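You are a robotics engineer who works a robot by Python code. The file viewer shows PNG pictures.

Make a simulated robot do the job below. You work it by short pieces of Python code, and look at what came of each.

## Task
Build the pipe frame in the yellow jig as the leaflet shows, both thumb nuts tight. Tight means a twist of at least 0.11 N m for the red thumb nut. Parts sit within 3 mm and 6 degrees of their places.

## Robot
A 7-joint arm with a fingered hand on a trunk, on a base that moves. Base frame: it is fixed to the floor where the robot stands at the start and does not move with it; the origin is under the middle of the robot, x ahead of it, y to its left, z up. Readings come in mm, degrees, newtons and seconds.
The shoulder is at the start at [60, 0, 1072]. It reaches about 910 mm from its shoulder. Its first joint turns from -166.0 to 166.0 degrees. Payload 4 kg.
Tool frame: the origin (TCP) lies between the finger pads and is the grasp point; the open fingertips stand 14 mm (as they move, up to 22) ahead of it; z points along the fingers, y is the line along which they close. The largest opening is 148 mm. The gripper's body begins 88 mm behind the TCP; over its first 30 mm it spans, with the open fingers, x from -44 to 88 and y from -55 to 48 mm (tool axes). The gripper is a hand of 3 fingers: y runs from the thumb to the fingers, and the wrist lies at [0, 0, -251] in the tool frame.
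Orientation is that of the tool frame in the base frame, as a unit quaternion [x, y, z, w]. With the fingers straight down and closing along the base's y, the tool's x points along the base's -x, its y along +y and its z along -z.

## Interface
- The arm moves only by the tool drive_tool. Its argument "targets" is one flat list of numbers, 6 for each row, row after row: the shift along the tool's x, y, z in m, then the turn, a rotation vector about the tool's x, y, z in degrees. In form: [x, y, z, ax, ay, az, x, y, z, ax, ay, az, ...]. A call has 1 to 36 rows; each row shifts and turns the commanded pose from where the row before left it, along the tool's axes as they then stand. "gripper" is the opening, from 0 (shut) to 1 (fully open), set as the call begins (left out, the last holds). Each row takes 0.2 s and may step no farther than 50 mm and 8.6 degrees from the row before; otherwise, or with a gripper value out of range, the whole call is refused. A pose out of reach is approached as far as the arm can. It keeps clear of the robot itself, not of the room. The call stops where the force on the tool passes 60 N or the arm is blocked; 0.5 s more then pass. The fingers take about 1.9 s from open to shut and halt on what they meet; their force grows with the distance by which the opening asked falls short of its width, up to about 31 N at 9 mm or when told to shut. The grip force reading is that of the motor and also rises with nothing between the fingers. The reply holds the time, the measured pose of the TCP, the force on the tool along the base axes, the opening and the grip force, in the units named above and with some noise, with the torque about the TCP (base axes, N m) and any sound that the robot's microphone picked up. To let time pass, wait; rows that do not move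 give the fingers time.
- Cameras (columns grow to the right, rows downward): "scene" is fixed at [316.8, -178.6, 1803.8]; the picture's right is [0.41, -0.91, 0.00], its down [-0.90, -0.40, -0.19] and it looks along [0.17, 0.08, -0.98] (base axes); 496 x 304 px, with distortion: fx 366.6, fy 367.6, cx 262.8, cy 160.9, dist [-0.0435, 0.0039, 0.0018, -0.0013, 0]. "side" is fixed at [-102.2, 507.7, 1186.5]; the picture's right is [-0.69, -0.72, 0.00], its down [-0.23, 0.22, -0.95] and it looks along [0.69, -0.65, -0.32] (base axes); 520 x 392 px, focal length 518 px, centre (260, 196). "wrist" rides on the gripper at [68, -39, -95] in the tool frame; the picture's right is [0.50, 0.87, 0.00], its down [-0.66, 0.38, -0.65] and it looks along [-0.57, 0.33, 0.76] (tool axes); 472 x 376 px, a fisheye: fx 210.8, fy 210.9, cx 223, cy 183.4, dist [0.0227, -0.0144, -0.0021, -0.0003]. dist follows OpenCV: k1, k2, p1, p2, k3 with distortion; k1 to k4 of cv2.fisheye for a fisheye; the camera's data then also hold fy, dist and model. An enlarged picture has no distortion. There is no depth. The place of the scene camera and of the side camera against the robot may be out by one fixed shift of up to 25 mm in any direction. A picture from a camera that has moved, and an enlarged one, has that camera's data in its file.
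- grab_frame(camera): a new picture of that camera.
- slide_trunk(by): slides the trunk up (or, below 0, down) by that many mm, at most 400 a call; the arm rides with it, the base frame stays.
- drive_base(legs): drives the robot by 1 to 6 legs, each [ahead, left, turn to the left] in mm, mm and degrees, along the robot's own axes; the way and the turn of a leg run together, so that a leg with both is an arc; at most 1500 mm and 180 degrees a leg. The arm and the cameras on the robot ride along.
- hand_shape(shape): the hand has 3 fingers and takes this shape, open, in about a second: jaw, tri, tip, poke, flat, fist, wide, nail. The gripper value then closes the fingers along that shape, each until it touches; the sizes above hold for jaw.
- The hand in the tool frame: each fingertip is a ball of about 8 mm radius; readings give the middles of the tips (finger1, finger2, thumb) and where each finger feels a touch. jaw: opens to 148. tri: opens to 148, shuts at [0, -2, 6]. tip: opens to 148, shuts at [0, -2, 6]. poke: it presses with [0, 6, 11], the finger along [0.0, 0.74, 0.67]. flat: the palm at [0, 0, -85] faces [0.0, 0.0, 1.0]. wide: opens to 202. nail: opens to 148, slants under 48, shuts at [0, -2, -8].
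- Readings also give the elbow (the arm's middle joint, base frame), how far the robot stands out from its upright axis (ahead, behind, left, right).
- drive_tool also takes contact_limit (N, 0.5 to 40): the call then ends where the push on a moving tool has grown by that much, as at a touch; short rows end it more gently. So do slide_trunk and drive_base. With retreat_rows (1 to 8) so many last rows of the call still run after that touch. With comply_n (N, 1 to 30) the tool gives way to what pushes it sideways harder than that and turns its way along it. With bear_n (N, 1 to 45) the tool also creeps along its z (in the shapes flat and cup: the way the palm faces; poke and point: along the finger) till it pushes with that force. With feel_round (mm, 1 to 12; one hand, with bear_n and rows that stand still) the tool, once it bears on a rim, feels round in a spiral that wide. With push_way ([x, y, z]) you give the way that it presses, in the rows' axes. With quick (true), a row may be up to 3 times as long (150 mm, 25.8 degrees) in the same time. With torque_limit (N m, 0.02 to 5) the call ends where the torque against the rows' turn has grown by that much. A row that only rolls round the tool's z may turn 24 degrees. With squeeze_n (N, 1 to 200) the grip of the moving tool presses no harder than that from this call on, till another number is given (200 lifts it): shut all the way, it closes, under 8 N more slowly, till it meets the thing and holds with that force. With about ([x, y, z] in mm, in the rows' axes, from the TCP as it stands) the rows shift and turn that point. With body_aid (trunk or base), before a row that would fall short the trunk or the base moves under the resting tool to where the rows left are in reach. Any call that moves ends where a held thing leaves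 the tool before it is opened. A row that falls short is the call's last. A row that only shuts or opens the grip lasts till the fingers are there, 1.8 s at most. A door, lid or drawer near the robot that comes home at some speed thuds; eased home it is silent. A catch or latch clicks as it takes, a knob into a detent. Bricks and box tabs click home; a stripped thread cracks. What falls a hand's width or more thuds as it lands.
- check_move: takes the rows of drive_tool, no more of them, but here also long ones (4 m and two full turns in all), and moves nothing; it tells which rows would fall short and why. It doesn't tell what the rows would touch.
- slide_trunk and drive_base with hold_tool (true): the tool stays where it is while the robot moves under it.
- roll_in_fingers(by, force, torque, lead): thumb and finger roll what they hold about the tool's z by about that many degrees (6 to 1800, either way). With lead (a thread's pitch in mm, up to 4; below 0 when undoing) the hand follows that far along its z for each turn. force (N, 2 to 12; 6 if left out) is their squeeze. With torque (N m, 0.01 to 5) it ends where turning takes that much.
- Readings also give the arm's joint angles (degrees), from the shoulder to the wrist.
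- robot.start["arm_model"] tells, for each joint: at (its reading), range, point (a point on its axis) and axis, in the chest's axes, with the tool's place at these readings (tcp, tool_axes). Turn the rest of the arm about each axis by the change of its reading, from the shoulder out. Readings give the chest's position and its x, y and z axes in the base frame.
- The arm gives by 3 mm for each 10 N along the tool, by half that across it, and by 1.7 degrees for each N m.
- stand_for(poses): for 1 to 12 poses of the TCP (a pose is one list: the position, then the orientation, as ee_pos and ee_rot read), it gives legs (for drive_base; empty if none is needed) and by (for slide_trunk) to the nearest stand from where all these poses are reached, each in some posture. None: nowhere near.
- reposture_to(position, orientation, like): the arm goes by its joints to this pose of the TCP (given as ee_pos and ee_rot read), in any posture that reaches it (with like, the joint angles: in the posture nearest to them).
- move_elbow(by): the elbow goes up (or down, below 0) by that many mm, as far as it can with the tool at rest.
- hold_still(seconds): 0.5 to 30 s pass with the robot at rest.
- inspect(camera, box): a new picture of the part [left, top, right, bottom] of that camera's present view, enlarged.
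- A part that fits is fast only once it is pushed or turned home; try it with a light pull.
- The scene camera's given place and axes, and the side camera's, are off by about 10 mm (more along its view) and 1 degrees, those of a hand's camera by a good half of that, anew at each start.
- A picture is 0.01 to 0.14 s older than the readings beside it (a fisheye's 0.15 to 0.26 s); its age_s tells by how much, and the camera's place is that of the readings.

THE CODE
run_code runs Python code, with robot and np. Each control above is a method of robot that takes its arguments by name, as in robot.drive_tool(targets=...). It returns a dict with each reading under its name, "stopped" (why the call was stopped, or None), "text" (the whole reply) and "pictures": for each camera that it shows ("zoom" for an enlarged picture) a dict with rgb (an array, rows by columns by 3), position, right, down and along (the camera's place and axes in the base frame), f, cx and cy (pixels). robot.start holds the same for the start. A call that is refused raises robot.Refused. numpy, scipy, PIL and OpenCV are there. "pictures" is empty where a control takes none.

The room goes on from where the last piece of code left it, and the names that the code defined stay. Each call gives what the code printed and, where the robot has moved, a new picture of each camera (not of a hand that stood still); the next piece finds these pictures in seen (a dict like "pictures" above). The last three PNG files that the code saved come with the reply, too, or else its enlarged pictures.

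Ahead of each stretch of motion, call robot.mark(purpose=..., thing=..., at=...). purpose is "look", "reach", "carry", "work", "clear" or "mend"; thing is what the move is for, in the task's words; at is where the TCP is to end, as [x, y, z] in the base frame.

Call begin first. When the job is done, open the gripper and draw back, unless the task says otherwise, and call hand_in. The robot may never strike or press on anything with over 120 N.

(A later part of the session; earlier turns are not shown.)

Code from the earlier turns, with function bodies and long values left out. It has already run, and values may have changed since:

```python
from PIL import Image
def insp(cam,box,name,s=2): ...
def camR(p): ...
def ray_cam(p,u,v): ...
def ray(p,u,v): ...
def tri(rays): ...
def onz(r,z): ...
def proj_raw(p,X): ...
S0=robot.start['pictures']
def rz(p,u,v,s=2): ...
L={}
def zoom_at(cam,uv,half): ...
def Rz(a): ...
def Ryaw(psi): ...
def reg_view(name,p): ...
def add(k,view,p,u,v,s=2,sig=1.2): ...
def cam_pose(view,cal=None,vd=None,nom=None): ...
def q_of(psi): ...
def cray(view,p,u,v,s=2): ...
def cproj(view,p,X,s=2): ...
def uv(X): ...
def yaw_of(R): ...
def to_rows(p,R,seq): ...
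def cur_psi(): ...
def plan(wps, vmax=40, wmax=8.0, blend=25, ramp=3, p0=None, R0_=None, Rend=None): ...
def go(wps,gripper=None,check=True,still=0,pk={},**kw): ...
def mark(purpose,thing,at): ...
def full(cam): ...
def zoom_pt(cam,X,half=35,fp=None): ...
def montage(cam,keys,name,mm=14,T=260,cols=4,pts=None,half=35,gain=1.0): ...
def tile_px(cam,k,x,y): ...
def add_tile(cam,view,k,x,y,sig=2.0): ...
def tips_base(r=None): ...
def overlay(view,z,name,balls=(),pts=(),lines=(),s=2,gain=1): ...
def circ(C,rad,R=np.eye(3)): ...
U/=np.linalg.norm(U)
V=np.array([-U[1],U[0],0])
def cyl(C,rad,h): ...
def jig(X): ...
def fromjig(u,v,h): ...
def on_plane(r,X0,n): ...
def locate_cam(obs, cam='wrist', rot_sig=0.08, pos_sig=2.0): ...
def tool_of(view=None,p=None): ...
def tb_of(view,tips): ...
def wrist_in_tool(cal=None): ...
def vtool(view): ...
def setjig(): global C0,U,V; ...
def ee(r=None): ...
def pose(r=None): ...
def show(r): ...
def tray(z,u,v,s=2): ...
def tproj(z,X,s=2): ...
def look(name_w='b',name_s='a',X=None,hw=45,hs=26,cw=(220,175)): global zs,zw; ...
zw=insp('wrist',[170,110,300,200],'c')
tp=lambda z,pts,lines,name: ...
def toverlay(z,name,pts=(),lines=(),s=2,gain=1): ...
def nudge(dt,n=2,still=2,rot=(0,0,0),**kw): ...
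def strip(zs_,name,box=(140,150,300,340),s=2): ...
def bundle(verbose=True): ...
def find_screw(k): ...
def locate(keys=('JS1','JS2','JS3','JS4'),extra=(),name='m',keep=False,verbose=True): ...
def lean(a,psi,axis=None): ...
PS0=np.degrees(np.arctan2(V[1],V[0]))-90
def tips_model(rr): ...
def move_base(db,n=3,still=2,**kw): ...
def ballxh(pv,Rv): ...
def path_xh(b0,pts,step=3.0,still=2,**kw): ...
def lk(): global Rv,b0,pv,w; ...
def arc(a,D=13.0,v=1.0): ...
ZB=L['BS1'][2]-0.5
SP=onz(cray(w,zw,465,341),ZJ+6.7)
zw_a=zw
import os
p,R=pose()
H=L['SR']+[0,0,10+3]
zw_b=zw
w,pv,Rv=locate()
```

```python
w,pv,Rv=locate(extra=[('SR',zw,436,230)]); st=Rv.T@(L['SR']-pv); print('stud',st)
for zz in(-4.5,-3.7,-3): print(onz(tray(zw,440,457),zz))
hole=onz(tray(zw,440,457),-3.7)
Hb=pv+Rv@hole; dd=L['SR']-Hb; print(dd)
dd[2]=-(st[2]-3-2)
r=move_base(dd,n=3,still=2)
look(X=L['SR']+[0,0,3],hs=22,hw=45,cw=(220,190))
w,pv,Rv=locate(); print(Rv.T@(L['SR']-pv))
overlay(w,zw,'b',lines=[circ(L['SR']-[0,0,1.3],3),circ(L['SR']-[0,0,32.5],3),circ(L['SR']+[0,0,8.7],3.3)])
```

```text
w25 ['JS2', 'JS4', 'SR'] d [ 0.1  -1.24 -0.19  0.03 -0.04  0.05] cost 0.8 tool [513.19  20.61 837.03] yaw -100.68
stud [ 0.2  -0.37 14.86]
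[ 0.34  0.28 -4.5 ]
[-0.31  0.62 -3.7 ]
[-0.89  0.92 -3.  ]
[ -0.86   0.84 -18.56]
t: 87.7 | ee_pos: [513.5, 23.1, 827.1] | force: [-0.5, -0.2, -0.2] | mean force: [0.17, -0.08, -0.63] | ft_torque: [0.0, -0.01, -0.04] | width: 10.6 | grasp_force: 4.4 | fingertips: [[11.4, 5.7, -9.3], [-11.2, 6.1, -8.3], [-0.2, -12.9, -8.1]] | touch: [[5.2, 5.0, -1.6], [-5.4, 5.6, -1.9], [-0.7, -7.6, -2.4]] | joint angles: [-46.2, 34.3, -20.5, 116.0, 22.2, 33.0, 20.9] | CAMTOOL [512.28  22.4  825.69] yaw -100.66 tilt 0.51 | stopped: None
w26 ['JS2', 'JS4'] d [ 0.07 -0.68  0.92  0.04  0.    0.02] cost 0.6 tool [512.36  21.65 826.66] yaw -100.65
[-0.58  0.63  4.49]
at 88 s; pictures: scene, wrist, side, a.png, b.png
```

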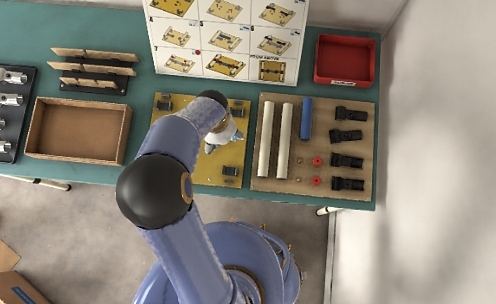

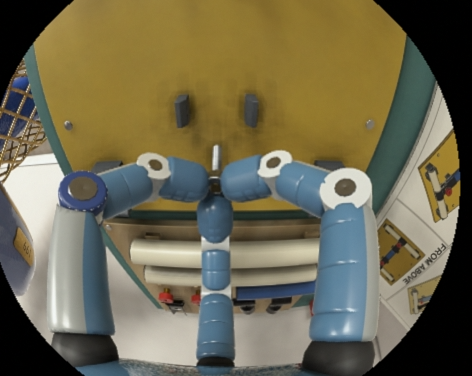

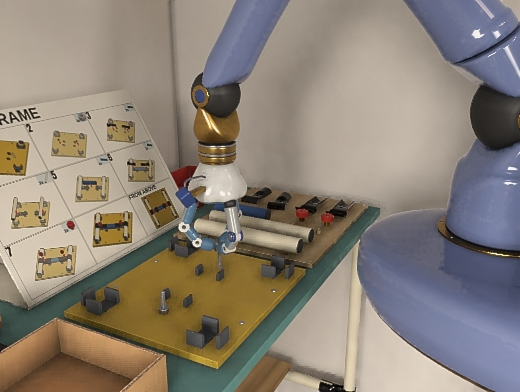

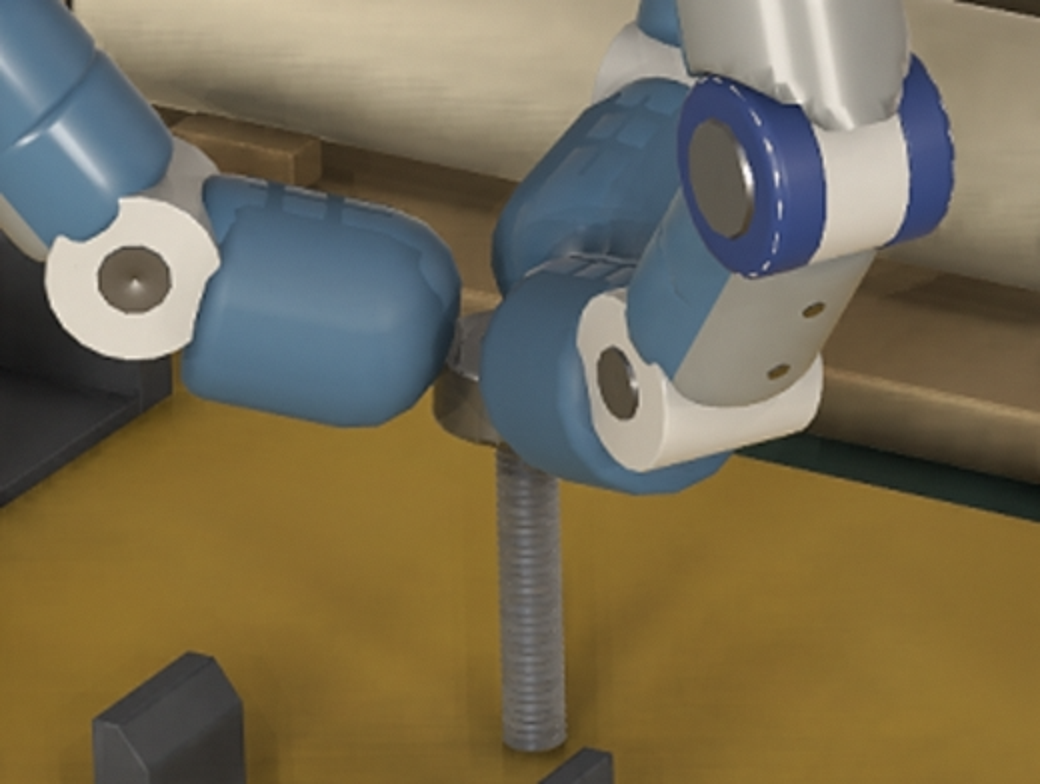

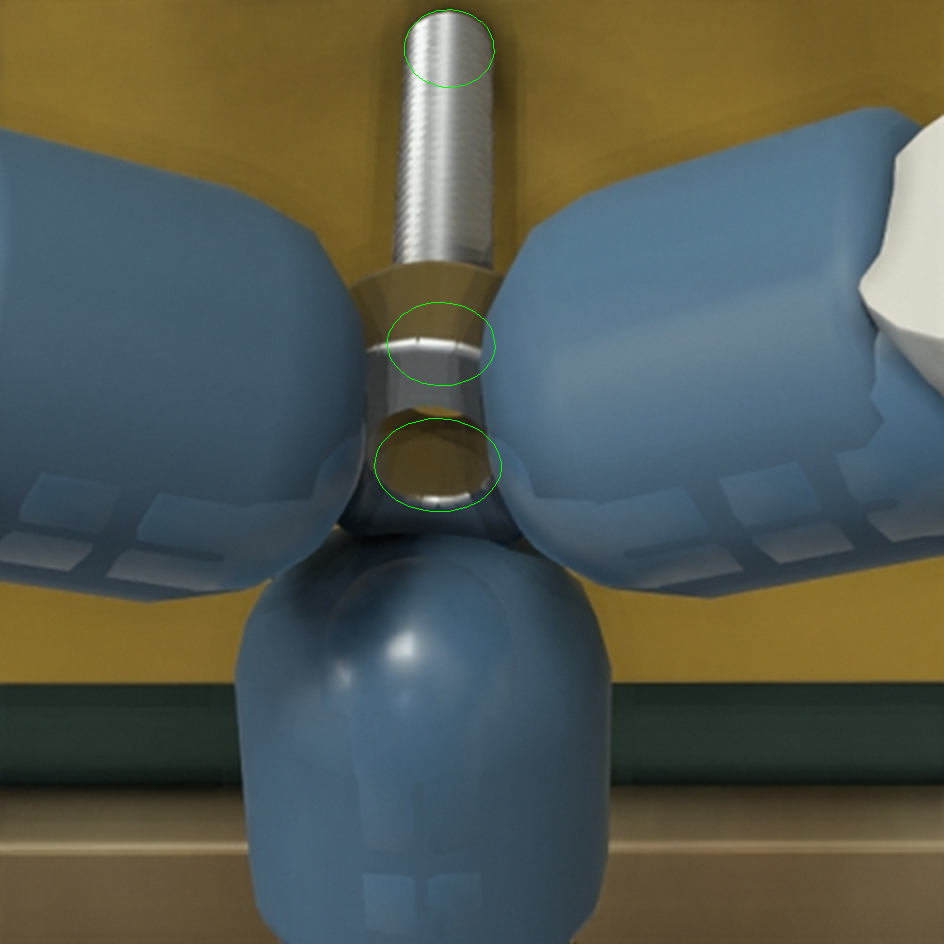

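```python
r=move_base([0,0,-18.5],n=9,still=1,contact_limit=2.5)
look(X=L['SR']+[0,0,-10],hs=22,hw=45,cw=(220,190)); os.remove('a.png')
```

```text
t: 90.2 | ee_pos: [513.2, 23.6, 808.0] | force: [0.4, -0.4, -0.5] | ft_torque: [-0.02, 0.01, 0.02] | width: 10.6 | grasp_force: 4.8 | fingertips: [[11.4, 5.7, -9.3], [-11.1, 6.1, -10.3], [0.5, -12.3, -9.0]] | touch: [[5.8, 4.8, -0.6], [-6.2, 5.1, -1.6], [-1.3, -7.0, -2.6]] | joint angles: [-44.9, 36.7, -18.9, 116.1, 23.4, 30.4, 19.8] | CAMTOOL [512.84  22.76 807.11] yaw -100.75 tilt 0.52 | stopped: None
at 90 s; pictures: scene, wrist, side, b.png
```

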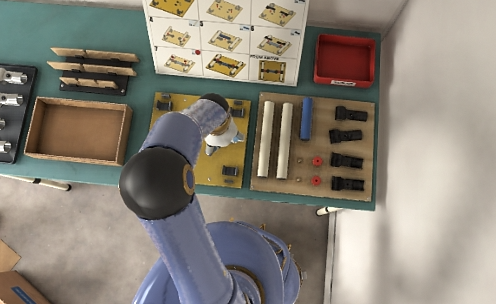

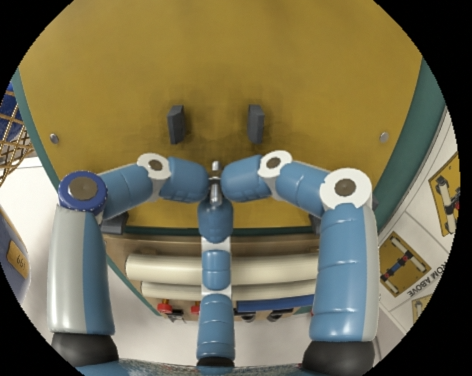

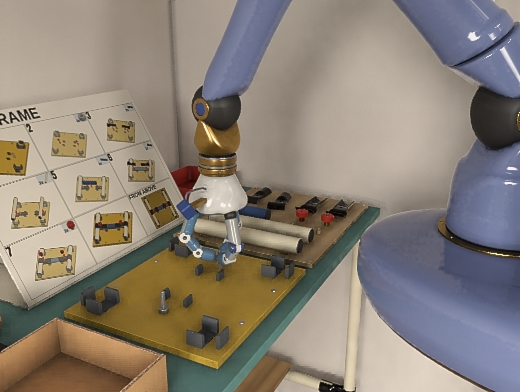

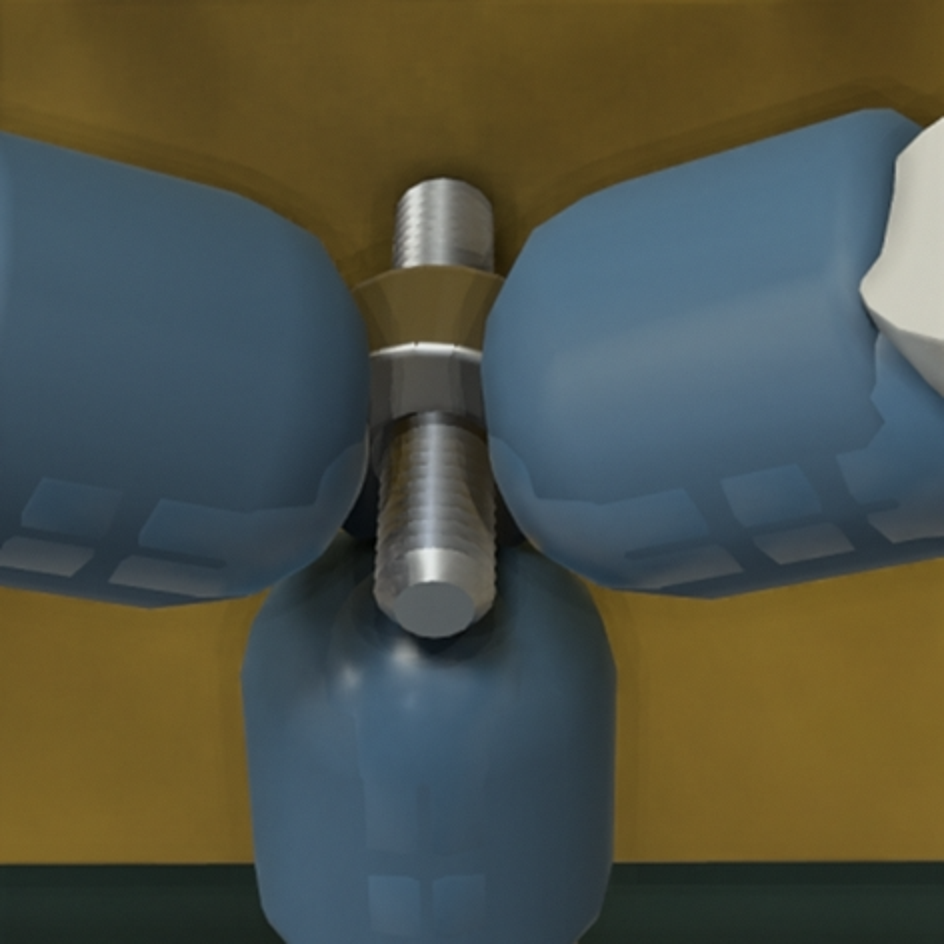

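```python
mark('clear','first spacer',L['SR']+[0,0,45])
r=show(robot.drive_tool(targets=[0]*6,gripper=24/148))
p,R=pose()
r=go([([p[0],p[1],866],PS0-30)],pk=dict(vmax=20,ramp=2))
zH=insp('scene',[322,148,372,196],'a')
zI=insp('side',[296,190,362,228],'b')
c=cproj('side',S0['side'],L['SR']-[0,0,18],s=1).round().astype(int)
zs=insp('side',[int(c[0]-35),int(c[1]-26),int(c[0]+35),int(c[1]+26)],'c',s=1)
def brighten(name,g=1.8):
    im=np.array(Image.open(name+'.png')); Image.fromarray((255*(im/255.)**(1/g)).astype(np.uint8)).save(name+'.png')
brighten('a');brighten('b')
```

```text
t: 91.4 | ee_pos: [513.2, 23.7, 808.0] | force: [0.6, 0.0, -0.6] | mean force: [0.18, -0.35, -0.1] | ft_torque: [0.02, 0.03, 0.02] | width: 22.3 | grasp_force: 0.1 | fingertips: [[16.7, 10.0, -8.5], [-17.1, 9.3, -7.8], [0.3, -19.7, -8.1]] | joint angles: [-44.9, 36.7, -18.9, 116.1, 23.4, 30.4, 19.8] | CAMTOOL [512.84  22.75 807.11] yaw -100.75 tilt 0.52 | stopped: None
4 rows
t: 92.6 | ee_pos: [514.3, 22.4, 868.2] | force: [-0.4, -0.5, -0.5] | ft_torque: [-0.03, -0.03, 0.01] | width: 22.3 | grasp_force: 0.1 | fingertips: [[16.7, 10.0, -8.5], [-17.1, 9.3, -7.8], [0.3, -19.7, -8.1]] | joint angles: [-48.8, 29.6, -23.4, 114.9, 18.2, 39.1, 24.5] | CAMTOOL [514.04  22.72 865.58] yaw -100.70 tilt 0.08 | stopped: None
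at 93 s; pictures: scene, wrist, side, c.png, a.png, b.png
```

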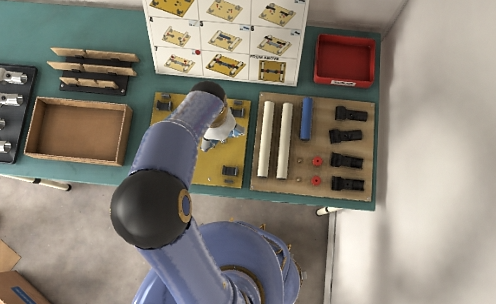

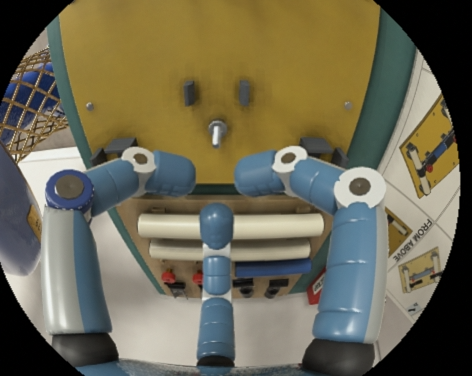

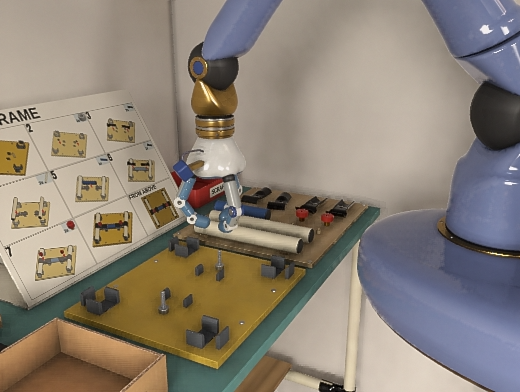

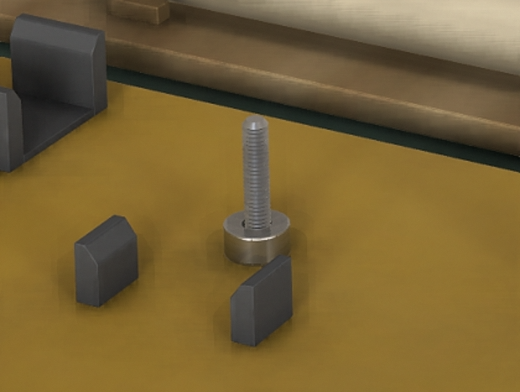

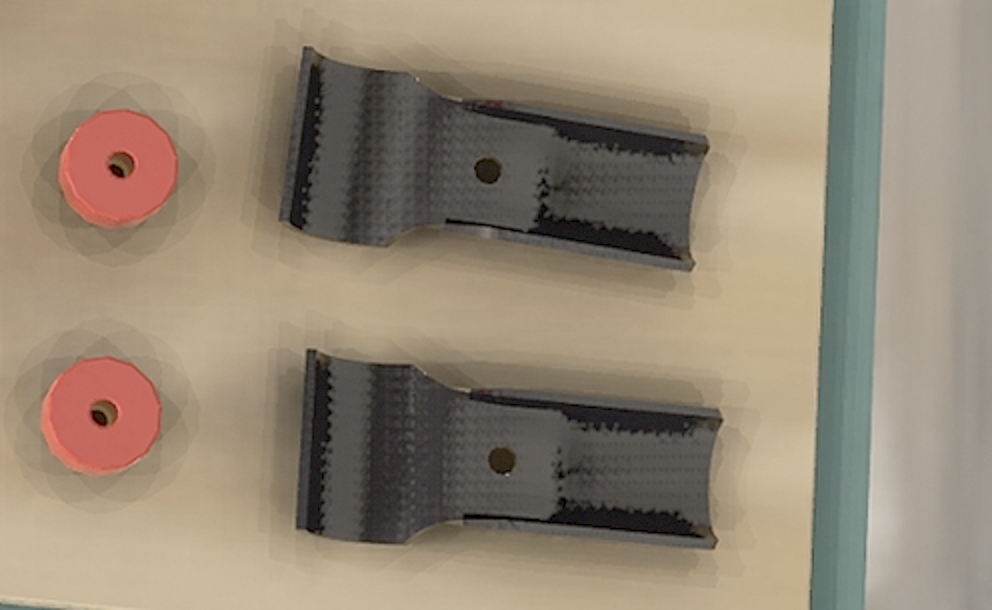

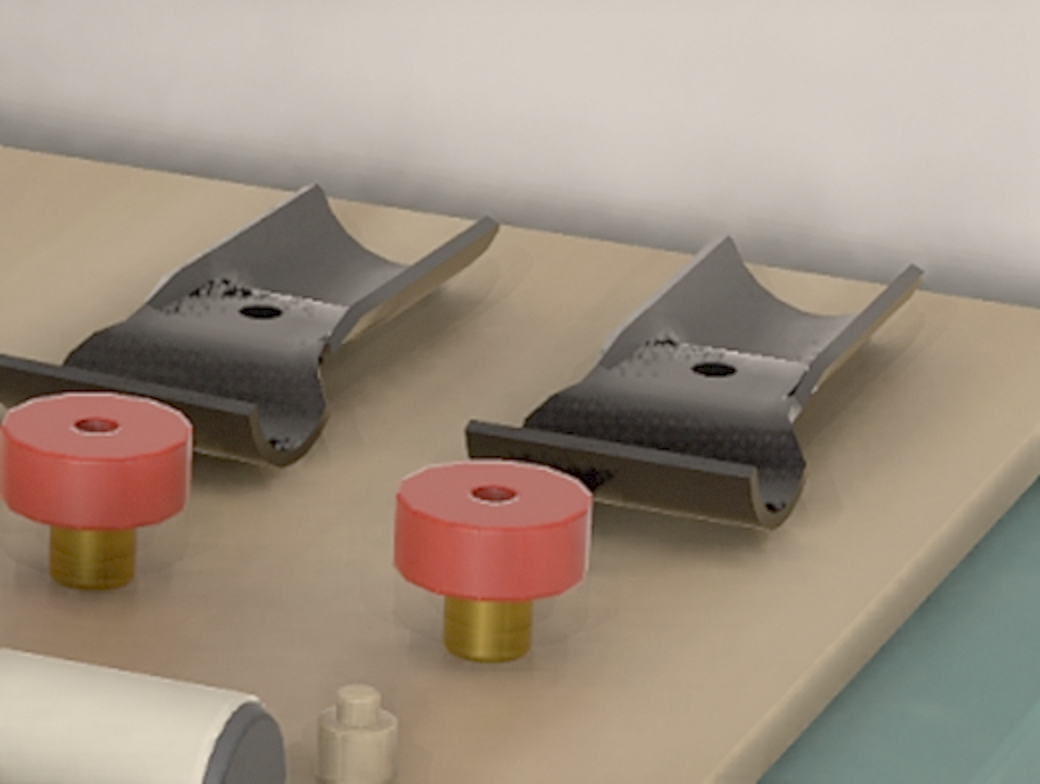

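```python
def T2(a,b): 
    X,e=tri([cray('scene',zH,*a),cray('side',zI,*b)]); return X,e[0]
def shell_frame(hole,stem_a,stem_b,head_a,head_b):
    ax=(stem_a+stem_b)/2-(head_a+head_b)/2; ax[2]=0; ax/=np.linalg.norm(ax); return ax,np.array([-ax[1],ax[0],0])
P4={n:T2(a,b) for n,a,b in [('hole',(502,460),(713,369)),('stem far',(721,410),(727,236)),('stem near',(716,547),(922,268)),('head far',(308,351),(468,424)),('head near',(297,528),(753,470)),('flat far',(566,415),(668,343)),('rim start far',(490,392),(622,338)),('rim start near',(497,527),(812,372))]}
ax,ay=shell_frame(*[P4[k][0] for k in('hole','stem far','stem near','head far','head near')])
print('H4 heading vs U',np.degrees(np.arctan2(ax@V,ax@U)), uv(P4['hole'][0]))
for k,(X,e) in P4.items(): d=X-P4['hole'][0]; print(k,np.array([d@ax,d@ay,X[2]-ZB]),round(e,2))
AX4=ax
P3={n:T2(a,b) for n,a,b in [('hole',(487,170),(260,312)),('stem far',(709,137),(315,184)),('stem near',(692,270),(498,224)),('head near',(279,219),(249,403))]}
hf=onz(cray('scene',zH,305,47),P3['head near'][0][2])
ax,ay=shell_frame(P3['hole'][0],P3['stem far'][0],P3['stem near'][0],hf,P3['head near'][0]); AX3=ax
print('H3 heading vs U',np.degrees(np.arctan2(ax@V,ax@U)), uv(P3['hole'][0]))
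for k,(X,e) in P3.items(): d=X-P3['hole'][0]; print(k,np.array([d@ax,d@ay,X[2]-ZB]),round(e,2))
ay=np.array([-AX4[1],AX4[0],0])
for px in [(320,353),(350,362),(413,366),(440,381),(470,390),(405,541),(440,527),(463,523)]:
    d=onz(cray('scene',zH,*px),ZB+7)-P4['hole'][0]; print(px,np.array([d@AX4,d@ay]))
print(uv(L['N1']),uv(L['N2']),uv(L['H2']),uv(L['H1']))
```

```text
H4 heading vs U -0.03938229271289904 [504.65 401.26 796.62]
hole [0.   0.   8.96] 0.19
stem far [46.51 14.44 11.81] 0.48
stem near [ 46.58 -14.94  11.52] 0.16
head far [-44.14  19.41  12.21] 0.26
head near [-44.21 -19.91  12.47] 0.09
flat far [14.11 11.42  6.4 ] 0.05
rim start far [-3.95 13.02 12.8 ] 0.86
rim start near [ -0.95 -14.7   11.2 ] 0.58
H3 heading vs U -4.401142255543954 [498.16 465.3  796.65]
hole [0.   0.   8.99] 0.17
stem far [46.89 14.62 11.89] 0.33
stem near [ 46.78 -14.96  10.98] 0.13
head near [-44.41 -19.76  13.18] 0.11
(320, 353) [-40.46  19.89]
(350, 362) [-33.8   18.53]
(413, 366) [-19.99  18.97]
(440, 381) [-13.91  16.22]
(470, 390) [-7.26 14.87]
(405, 541) [-19.65 -19.65]
(440, 527) [-12.22 -15.86]
(463, 523) [ -7.28 -14.5 ]
[415.76 456.25 808.51] [415.44 401.33 808.51] [492.41 540.75 792.88] [505.35 605.99 792.95]
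at 93 s; pictures: none, as the robot has not moved
```

```python
def head_deg(ax): return np.degrees(np.arctan2(ax@V,ax@U))
def grip_pose(hole,ax,psi,a0=17,yc=-8,z=None):
    R=Ryaw(psi); G=np.array(hole)+a0*ax-R[:,1]*yc; G[2]=z; return G
psi=PS0+head_deg(AX4)
G=grip_pose(L['H4'],AX4,psi,z=ZB+15.7)
mark('reach','lower shell (left)',G)
show(robot.hand_shape(shape='tip'))
r=go([([G[0],G[1],866],psi),(G+[0,0,26],psi)],gripper=58/148,still=3,pk=dict(blend=40,vmax=36))
look(X=L['H4']+[0,0,15],hs=36,hw=80,cw=(220,160)); brighten('b',1.5)
montage('wrist',['H4','H3','N1','N2','BS4','H2','H1','BS2'],'c',mm=12,gain=1.4)
```

```text
t: 93.5 | ee_pos: [514.3, 22.3, 867.8] | force: [-0.3, -0.2, -0.2] | ft_torque: [0.0, 0.01, 0.0] | width: 144.4 | grasp_force: 0.0 | fingertips: [[70.4, 40.7, 5.8], [-70.6, 40.8, 6.2], [0.6, -81.5, 6.2]] | joint angles: [-48.8, 29.7, -23.4, 114.9, 18.2, 39.1, 24.5] | CAMTOOL [514.09  22.63 865.21] yaw -100.74 tilt 0.15 | stopped: None
17 rows
t: 97.0 | ee_pos: [556.0, -359.5, 830.3] | force: [-1.0, -0.2, 0.7] | mean force: [0.15, -0.05, -0.33] | ft_torque: [0.02, -0.04, 0.01] | width: 57.9 | grasp_force: 0.1 | fingertips: [[31.6, 17.4, 6.7], [-32.1, 17.4, 5.3], [-0.3, -37.4, 5.8]] | joint angles: [10.5, 36.4, -16.8, 109.7, 16.6, 36.4, -56.5] | CAMTOOL [ 554.81 -359.9   829.47] yaw -71.37 tilt 0.21 | stopped: None
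at 97 s; pictures: scene, wrist, side, a.png, b.png, c.png
```

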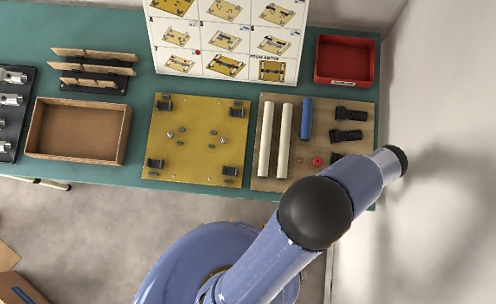

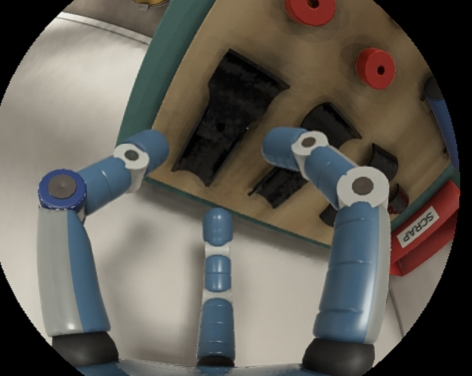

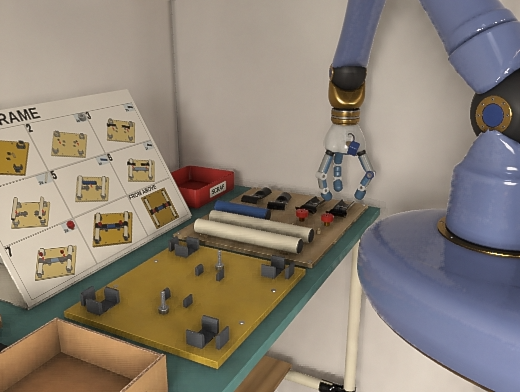

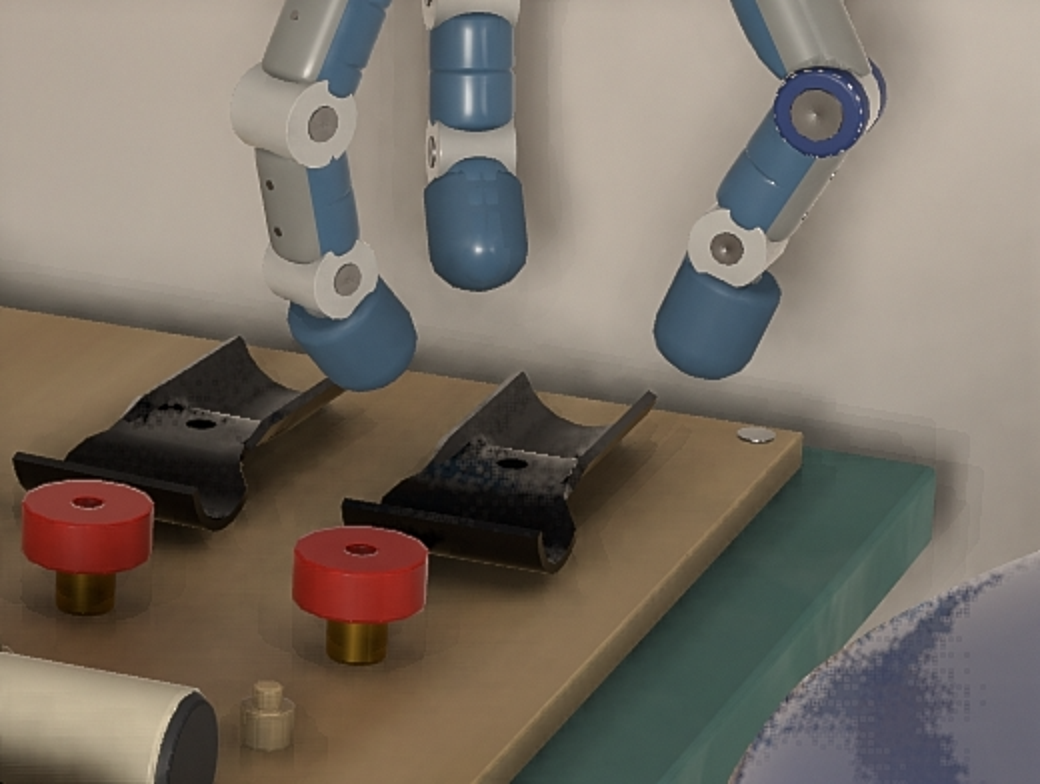

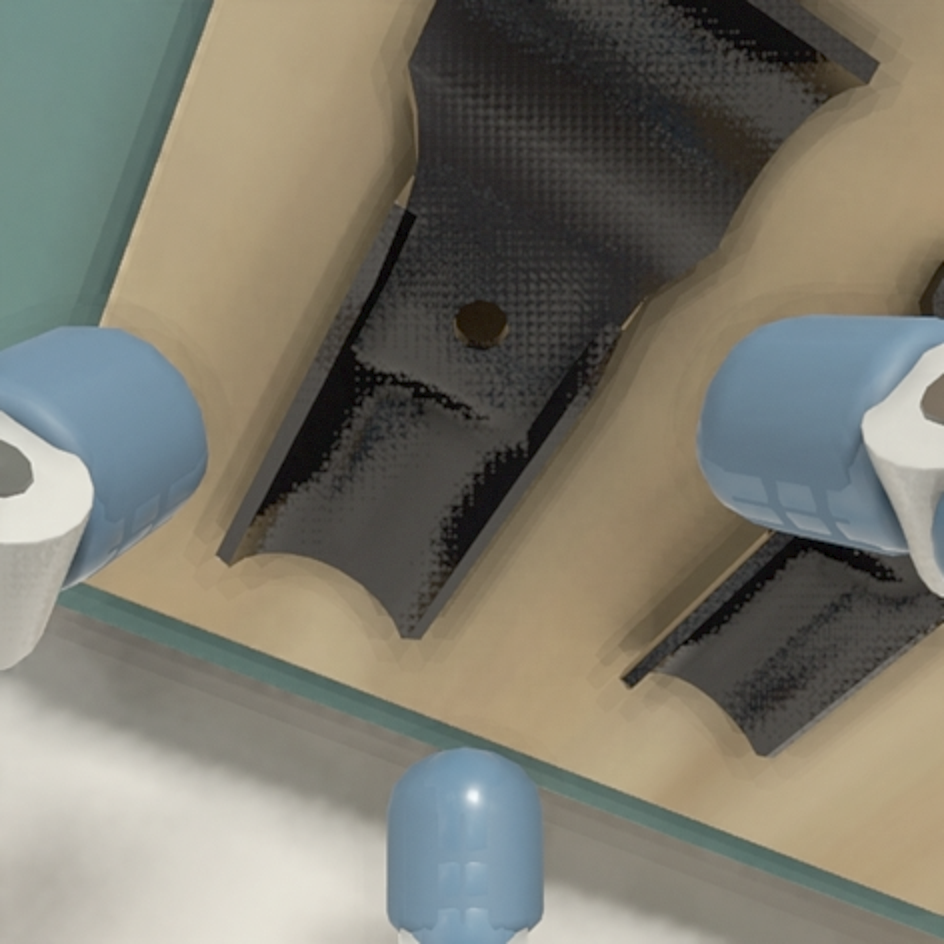

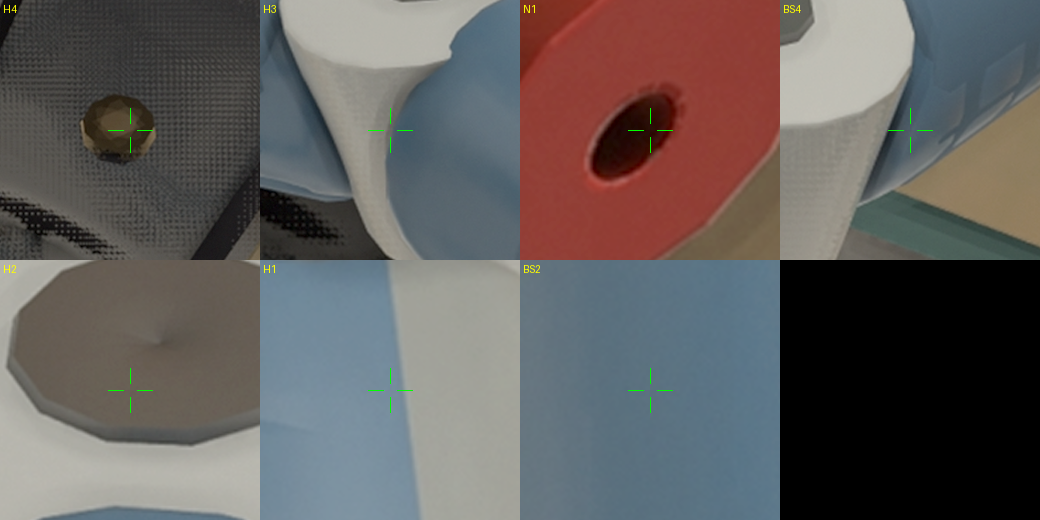

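```python
def tl(k,x,y): z_,c_=tile_px('wrist',k,x,y); return (k,z_,c_[0]*2,c_[1]*2)
ex=[tl('H4',118,129),tl('N1',634,136)]
w,pv,Rv=locate(keys=(),extra=ex,keep=True)
ay=np.array([-AX4[1],AX4[0],0])
for px,h in [((217,553),11),((420,638),11),((394,205),11),((625,332),11),((878,65),12.4)]:
    d=onz(cray(w,zw,*px),ZB+h)-L['H4']; print(np.array([d@AX4,d@ay]))
G=grip_pose(L['H4'],AX4,psi,a0=18.5,z=ZB+15.7)
d=pv-pose()[0]
r=go([(G-d+[0,0,15],psi),(G-d,psi)],still=2,pk=dict(vmax=6,ramp=2,blend=5),contact_limit=3)
look(X=L['H4']+[0,0,5],hs=36,hw=85,cw=(220,165)); brighten('b',1.5)
```

```text
Traceback (most recent call last):
  File "code71", line 4, in <module>
    w,pv,Rv=locate(keys=(),extra=ex,keep=True)
            ~~~~~~^^^^^^^^^^^^^^^^^^^^^^^^^^^^
  File "code39", line 23, in locate
    montage('wrist',list(keys),name,mm=12); import os; os.remove(name+'.png')
    ~~~~~~~^^^^^^^^^^^^^^^^^^^^^^^^^^^^^^^
  File "code15", line 31, in montage
    Mo.save(name+'.png'); return fp
    ~~~~~~~^^^^^^^^^^^^^
ValueError: cannot write empty image
at 97 s; pictures: none, as the robot has not moved
```

```python
w,pv,Rv=locate(keys=('BS4',),extra=ex,keep=True)
ay=np.array([-AX4[1],AX4[0],0])
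for px,h in [((217,553),11),((420,638),11),((394,205),11),((625,332),11),((878,65),12.4)]:
    d=onz(cray(w,zw,*px),ZB+h)-L['H4']; print(np.array([d@AX4,d@ay]))
G=grip_pose(L['H4'],AX4,psi,a0=18.5,z=ZB+15.7)
d=pv-pose()[0]
r=go([(G-d+[0,0,15],psi),(G-d,psi)],still=2,pk=dict(vmax=6,ramp=2,blend=5),contact_limit=3)
look(X=L['H4']+[0,0,5],hs=36,hw=85,cw=(220,165)); brighten('b',1.5)
```

```text
w27 ['H4', 'N1'] d [ 0.44  0.75  0.25  0.04 -0.11  0.14] cost 1.1 tool [ 555.45 -359.03  829.77] yaw -71.20
[ 45.75 -15.45]
[46.02 15.58]
[ -8.44 -15.31]
[-8.44 14.46]
[-44.45  19.59]
8 rows
t: 98.8 | ee_pos: [558.0, -361.2, 805.9] | force: [0.9, 0.1, -0.3] | mean force: [-0.18, 0.14, 0.19] | ft_torque: [0.0, -0.03, -0.03] | width: 57.9 | grasp_force: 0.0 | fingertips: [[31.6, 17.4, 6.7], [-32.1, 17.4, 5.3], [-0.3, -37.4, 5.8]] | joint angles: [11.1, 40.0, -16.4, 109.2, 19.7, 33.3, -59.8] | CAMTOOL [ 557.27 -362.08  803.04] yaw -70.72 tilt 0.25 | stopped: None
at 99 s; pictures: scene, wrist, side, a.png, b.png
```

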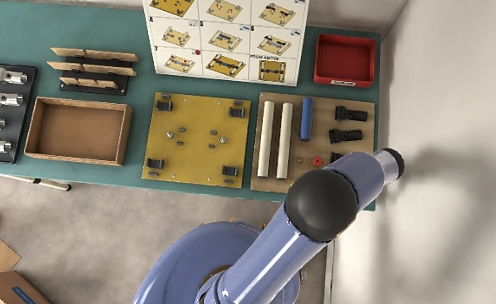

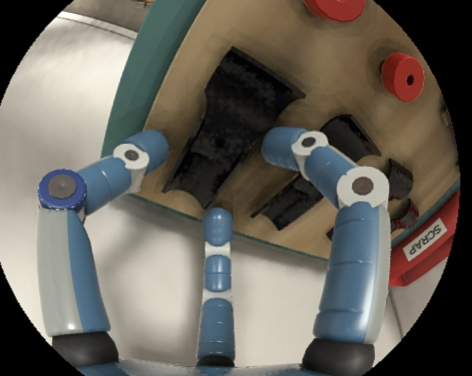

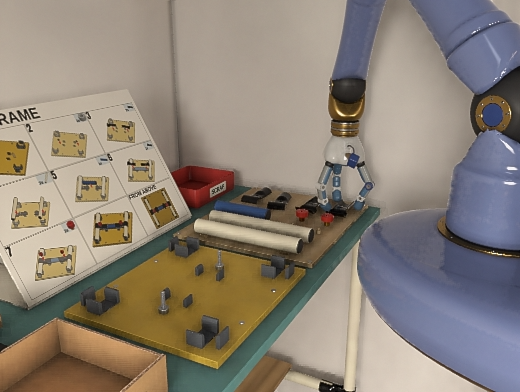

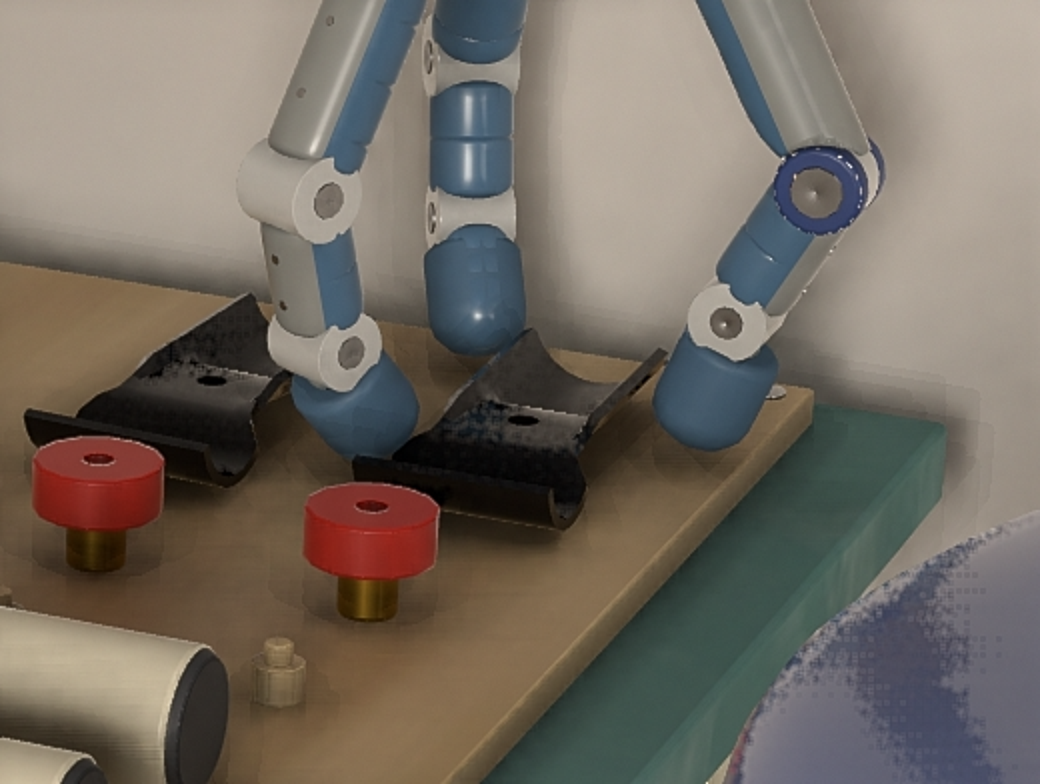

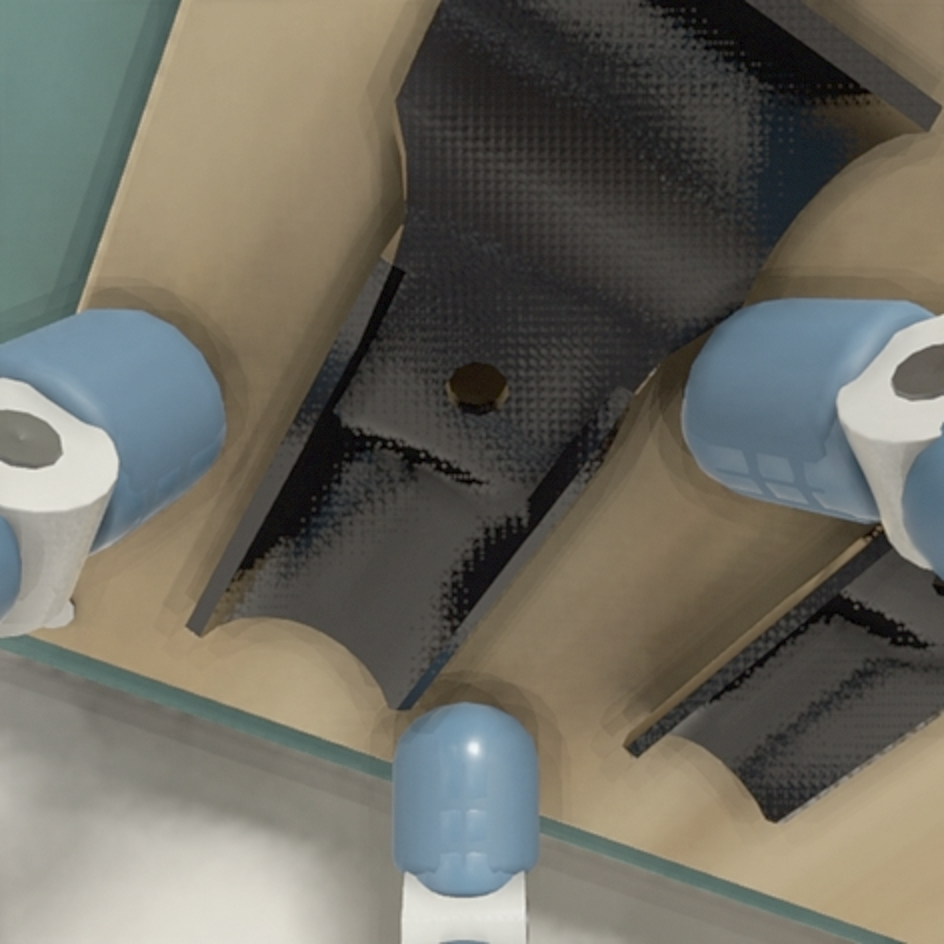

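```python
print(onz(tray(zw,478,388),6.7),onz(tray(zw,186,628),4.7),onz(tray(zw,403,710),4.7))
r=show(robot.drive_tool(targets=[0]*6*2,gripper=0,squeeze_n=6))
look(X=L['H4']+[0,0,5],hs=36,hw=85,cw=(220,165)); zw_a=zw
mark('carry','lower shell (left)',L['SL']+18.5*U+[0,0,-5])
r=nudge([0,0,-8],n=2,still=2)
look(X=L['H4']+[0,0,8],hs=36,hw=85,cw=(220,165)); brighten('b',1.5)
```

```text
[19.6  -8.38  6.7 ] [-26.49 -23.73   4.7 ] [-26.78   6.21   4.7 ]
t: 100.3 | ee_pos: [558.1, -361.2, 805.9] | force: [0.2, -0.2, 0.5] | mean force: [-0.08, -0.1, 0.05] | ft_torque: [0.0, 0.01, 0.0] | width: 40.8 | grasp_force: 6.3 | fingertips: [[20.6, 14.0, 4.7], [-20.2, 13.9, 4.4], [0.2, -29.4, 5.9]] | touch: [[20.1, 7.9, 5.9], [-20.0, 7.8, 4.3], [0.1, -22.8, 5.5]] | joint angles: [11.1, 40.0, -16.4, 109.2, 19.7, 33.3, -59.8] | CAMTOOL [ 557.37 -362.09  802.95] yaw -70.74 tilt 0.26 | stopped: None
t: 101.4 | ee_pos: [558.7, -360.1, 811.6] | force: [0.4, 0.2, -0.4] | mean force: [0.21, -0.23, -0.68] | ft_torque: [-0.03, 0.01, 0.01] | width: 36.2 | grasp_force: 5.7 | fingertips: [[18.1, 11.5, 4.6], [-18.5, 13.2, 5.5], [0.2, -25.6, 4.8]] | touch: [[19.7, 8.0, 11.2], [-19.7, 9.3, 10.9], [0.4, -19.6, 4.4]] | joint angles: [10.8, 39.0, -16.8, 109.3, 19.3, 34.2, -59.3] | CAMTOOL [ 558.04 -361.54  812.13] yaw -70.69 tilt 0.40 | stopped: None
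at 101 s; pictures: scene, wrist, side, a.png, b.png
```

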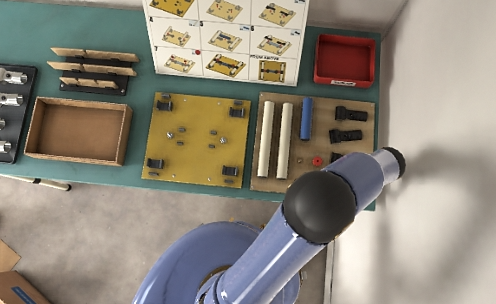

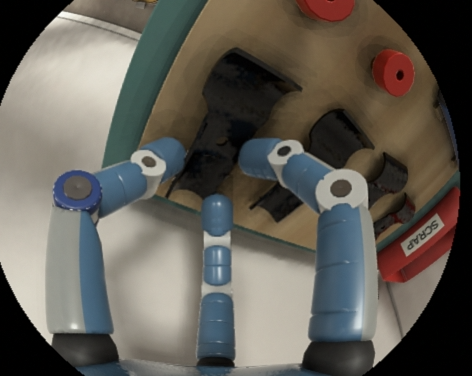

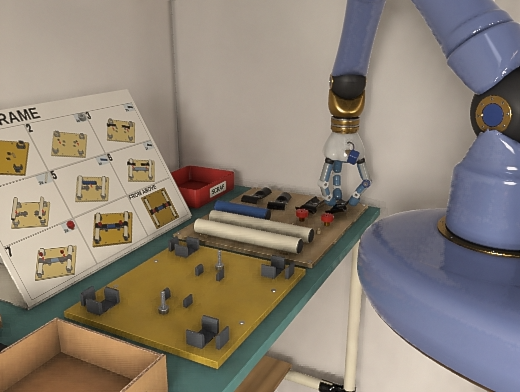

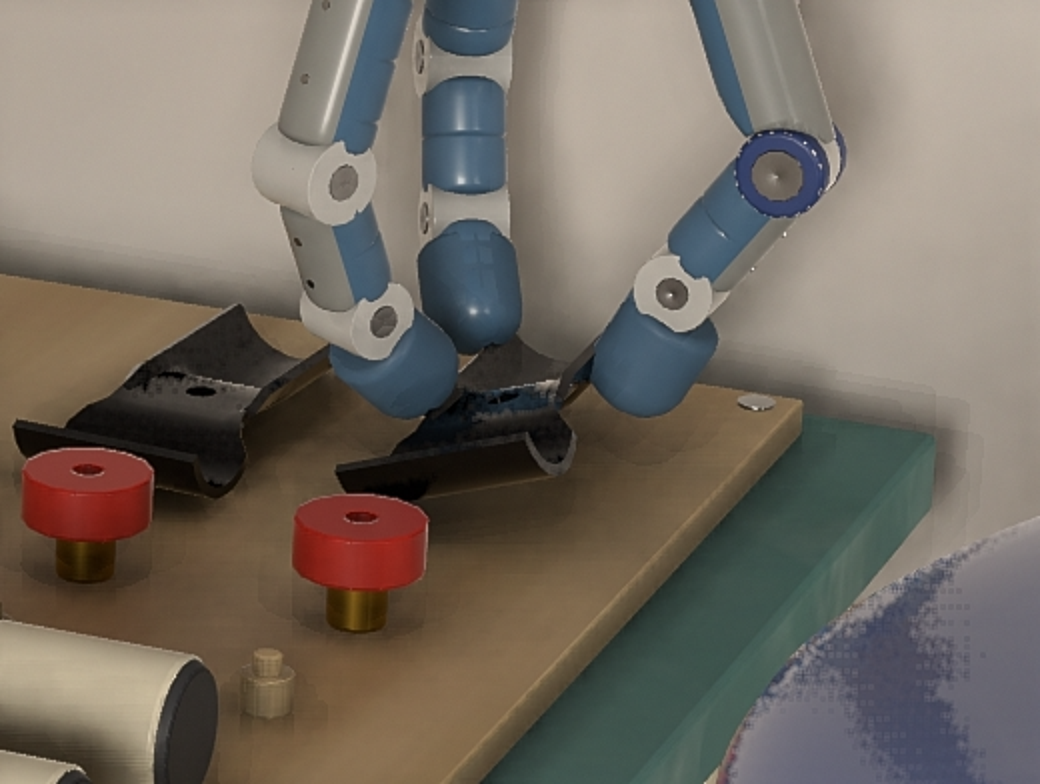

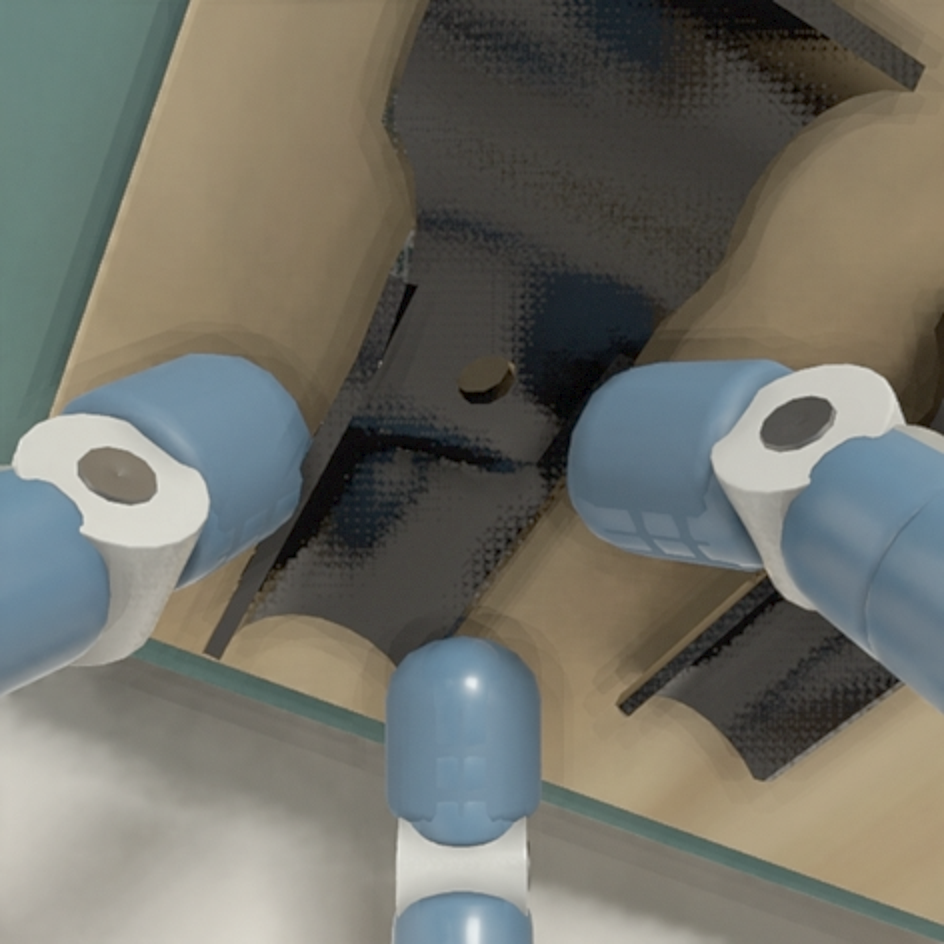

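```python
mark('mend','lower shell (left)',pose()[0]+[0,0,-5])
r=nudge([0,0,5],n=2,still=0,contact_limit=3)
r=show(robot.drive_tool(targets=[0]*6,gripper=58/148))
p,R=pose()
r=go([([p[0],p[1],ZB+42],psi)],pk=dict(vmax=14,ramp=2))
show(robot.hand_shape(shape='nail'))
r=show(robot.drive_tool(targets=[0]*6*3,gripper=56/148))
look(X=L['H4']+[0,0,15],hs=36,hw=80,cw=(220,160)); brighten('b',1.5)
```

```text
t: 102.7 | ee_pos: [558.6, -360.8, 809.3] | force: [-1.1, -0.7, 2.1] | ft_torque: [0.06, 0.0, 0.0] | width: 35.7 | grasp_force: 6.1 | fingertips: [[15.1, 12.0, 2.8], [-17.1, 11.7, 3.7], [0.2, -25.6, 4.8]] | touch: [[15.8, 7.8, 9.7], [-19.5, 8.9, 12.3], [0.9, -19.8, 3.7]] | joint angles: [11.3, 39.6, -16.4, 109.0, 19.5, 33.9, -59.7] | stopped in row 2: the force on the tool changed by as much as was asked; the commanded pose now lies on the row's line, as far along as the tool got | CAMTOOL [ 558.95 -361.8   807.34] yaw -70.73 tilt 0.35 | stopped: stopped in row 2: the force on the tool changed by as much as was asked; the commanded pose now lies on the row's line, as far along as the tool got
t: 103.7 | ee_pos: [558.7, -360.8, 808.9] | force: [-0.2, -0.2, 0.5] | mean force: [0.07, -0.22, 0.15] | ft_torque: [-0.01, -0.03, 0.0] | width: 57.6 | grasp_force: 0.1 | fingertips: [[31.8, 18.4, 6.4], [-31.9, 18.5, 6.8], [0.1, -37.6, 5.9]] | joint angles: [11.1, 39.6, -16.5, 109.1, 19.4, 33.7, -59.5] | CAMTOOL [ 559.29 -361.41  806.67] yaw -70.78 tilt 0.30 | stopped: None
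3 rows
t: 104.6 | ee_pos: [558.6, -361.2, 834.0] | force: [0.1, 0.0, -0.6] | ft_torque: [0.01, -0.02, -0.03] | width: 57.5 | grasp_force: 0.1 | fingertips: [[31.8, 18.4, 6.4], [-31.9, 18.5, 6.8], [0.1, -37.6, 5.9]] | joint angles: [9.7, 36.9, -18.0, 108.9, 17.8, 36.9, -57.9] | CAMTOOL [ 558.73 -361.94  830.56] yaw -70.81 tilt 0.14 | stopped: None
t: 105.5 | ee_pos: [558.7, -361.9, 832.4] | force: [0.1, -0.7, 0.0] | ft_torque: [-0.02, 0.0, 0.0] | width: 139.7 | grasp_force: 0.1 | fingertips: [[72.1, 40.8, 5.6], [-70.2, 40.4, 5.6], [0.6, -82.8, 5.8]] | joint angles: [9.7, 37.0, -18.0, 108.9, 17.8, 37.0, -57.9] | CAMTOOL [ 558.7  -361.94  830.07] yaw -70.83 tilt 0.14 | stopped: None
t: 108.1 | ee_pos: [558.7, -361.9, 832.4] | force: [-0.2, -0.6, 0.1] | mean force: [-0.2, -0.08, 0.04] | ft_torque: [0.04, 0.0, 0.0] | width: 55.3 | grasp_force: 0.0 | fingertips: [[31.2, 18.2, -3.4], [-31.0, 18.0, -4.5], [0.6, -36.7, -4.8]] | joint angles: [9.7, 37.0, -18.0, 108.9, 17.8, 37.0, -57.9] | CAMTOOL [ 558.7  -361.94  830.07] yaw -70.83 tilt 0.14 | stopped: None
at 108 s; pictures: scene, wrist, side, a.png, b.png
```

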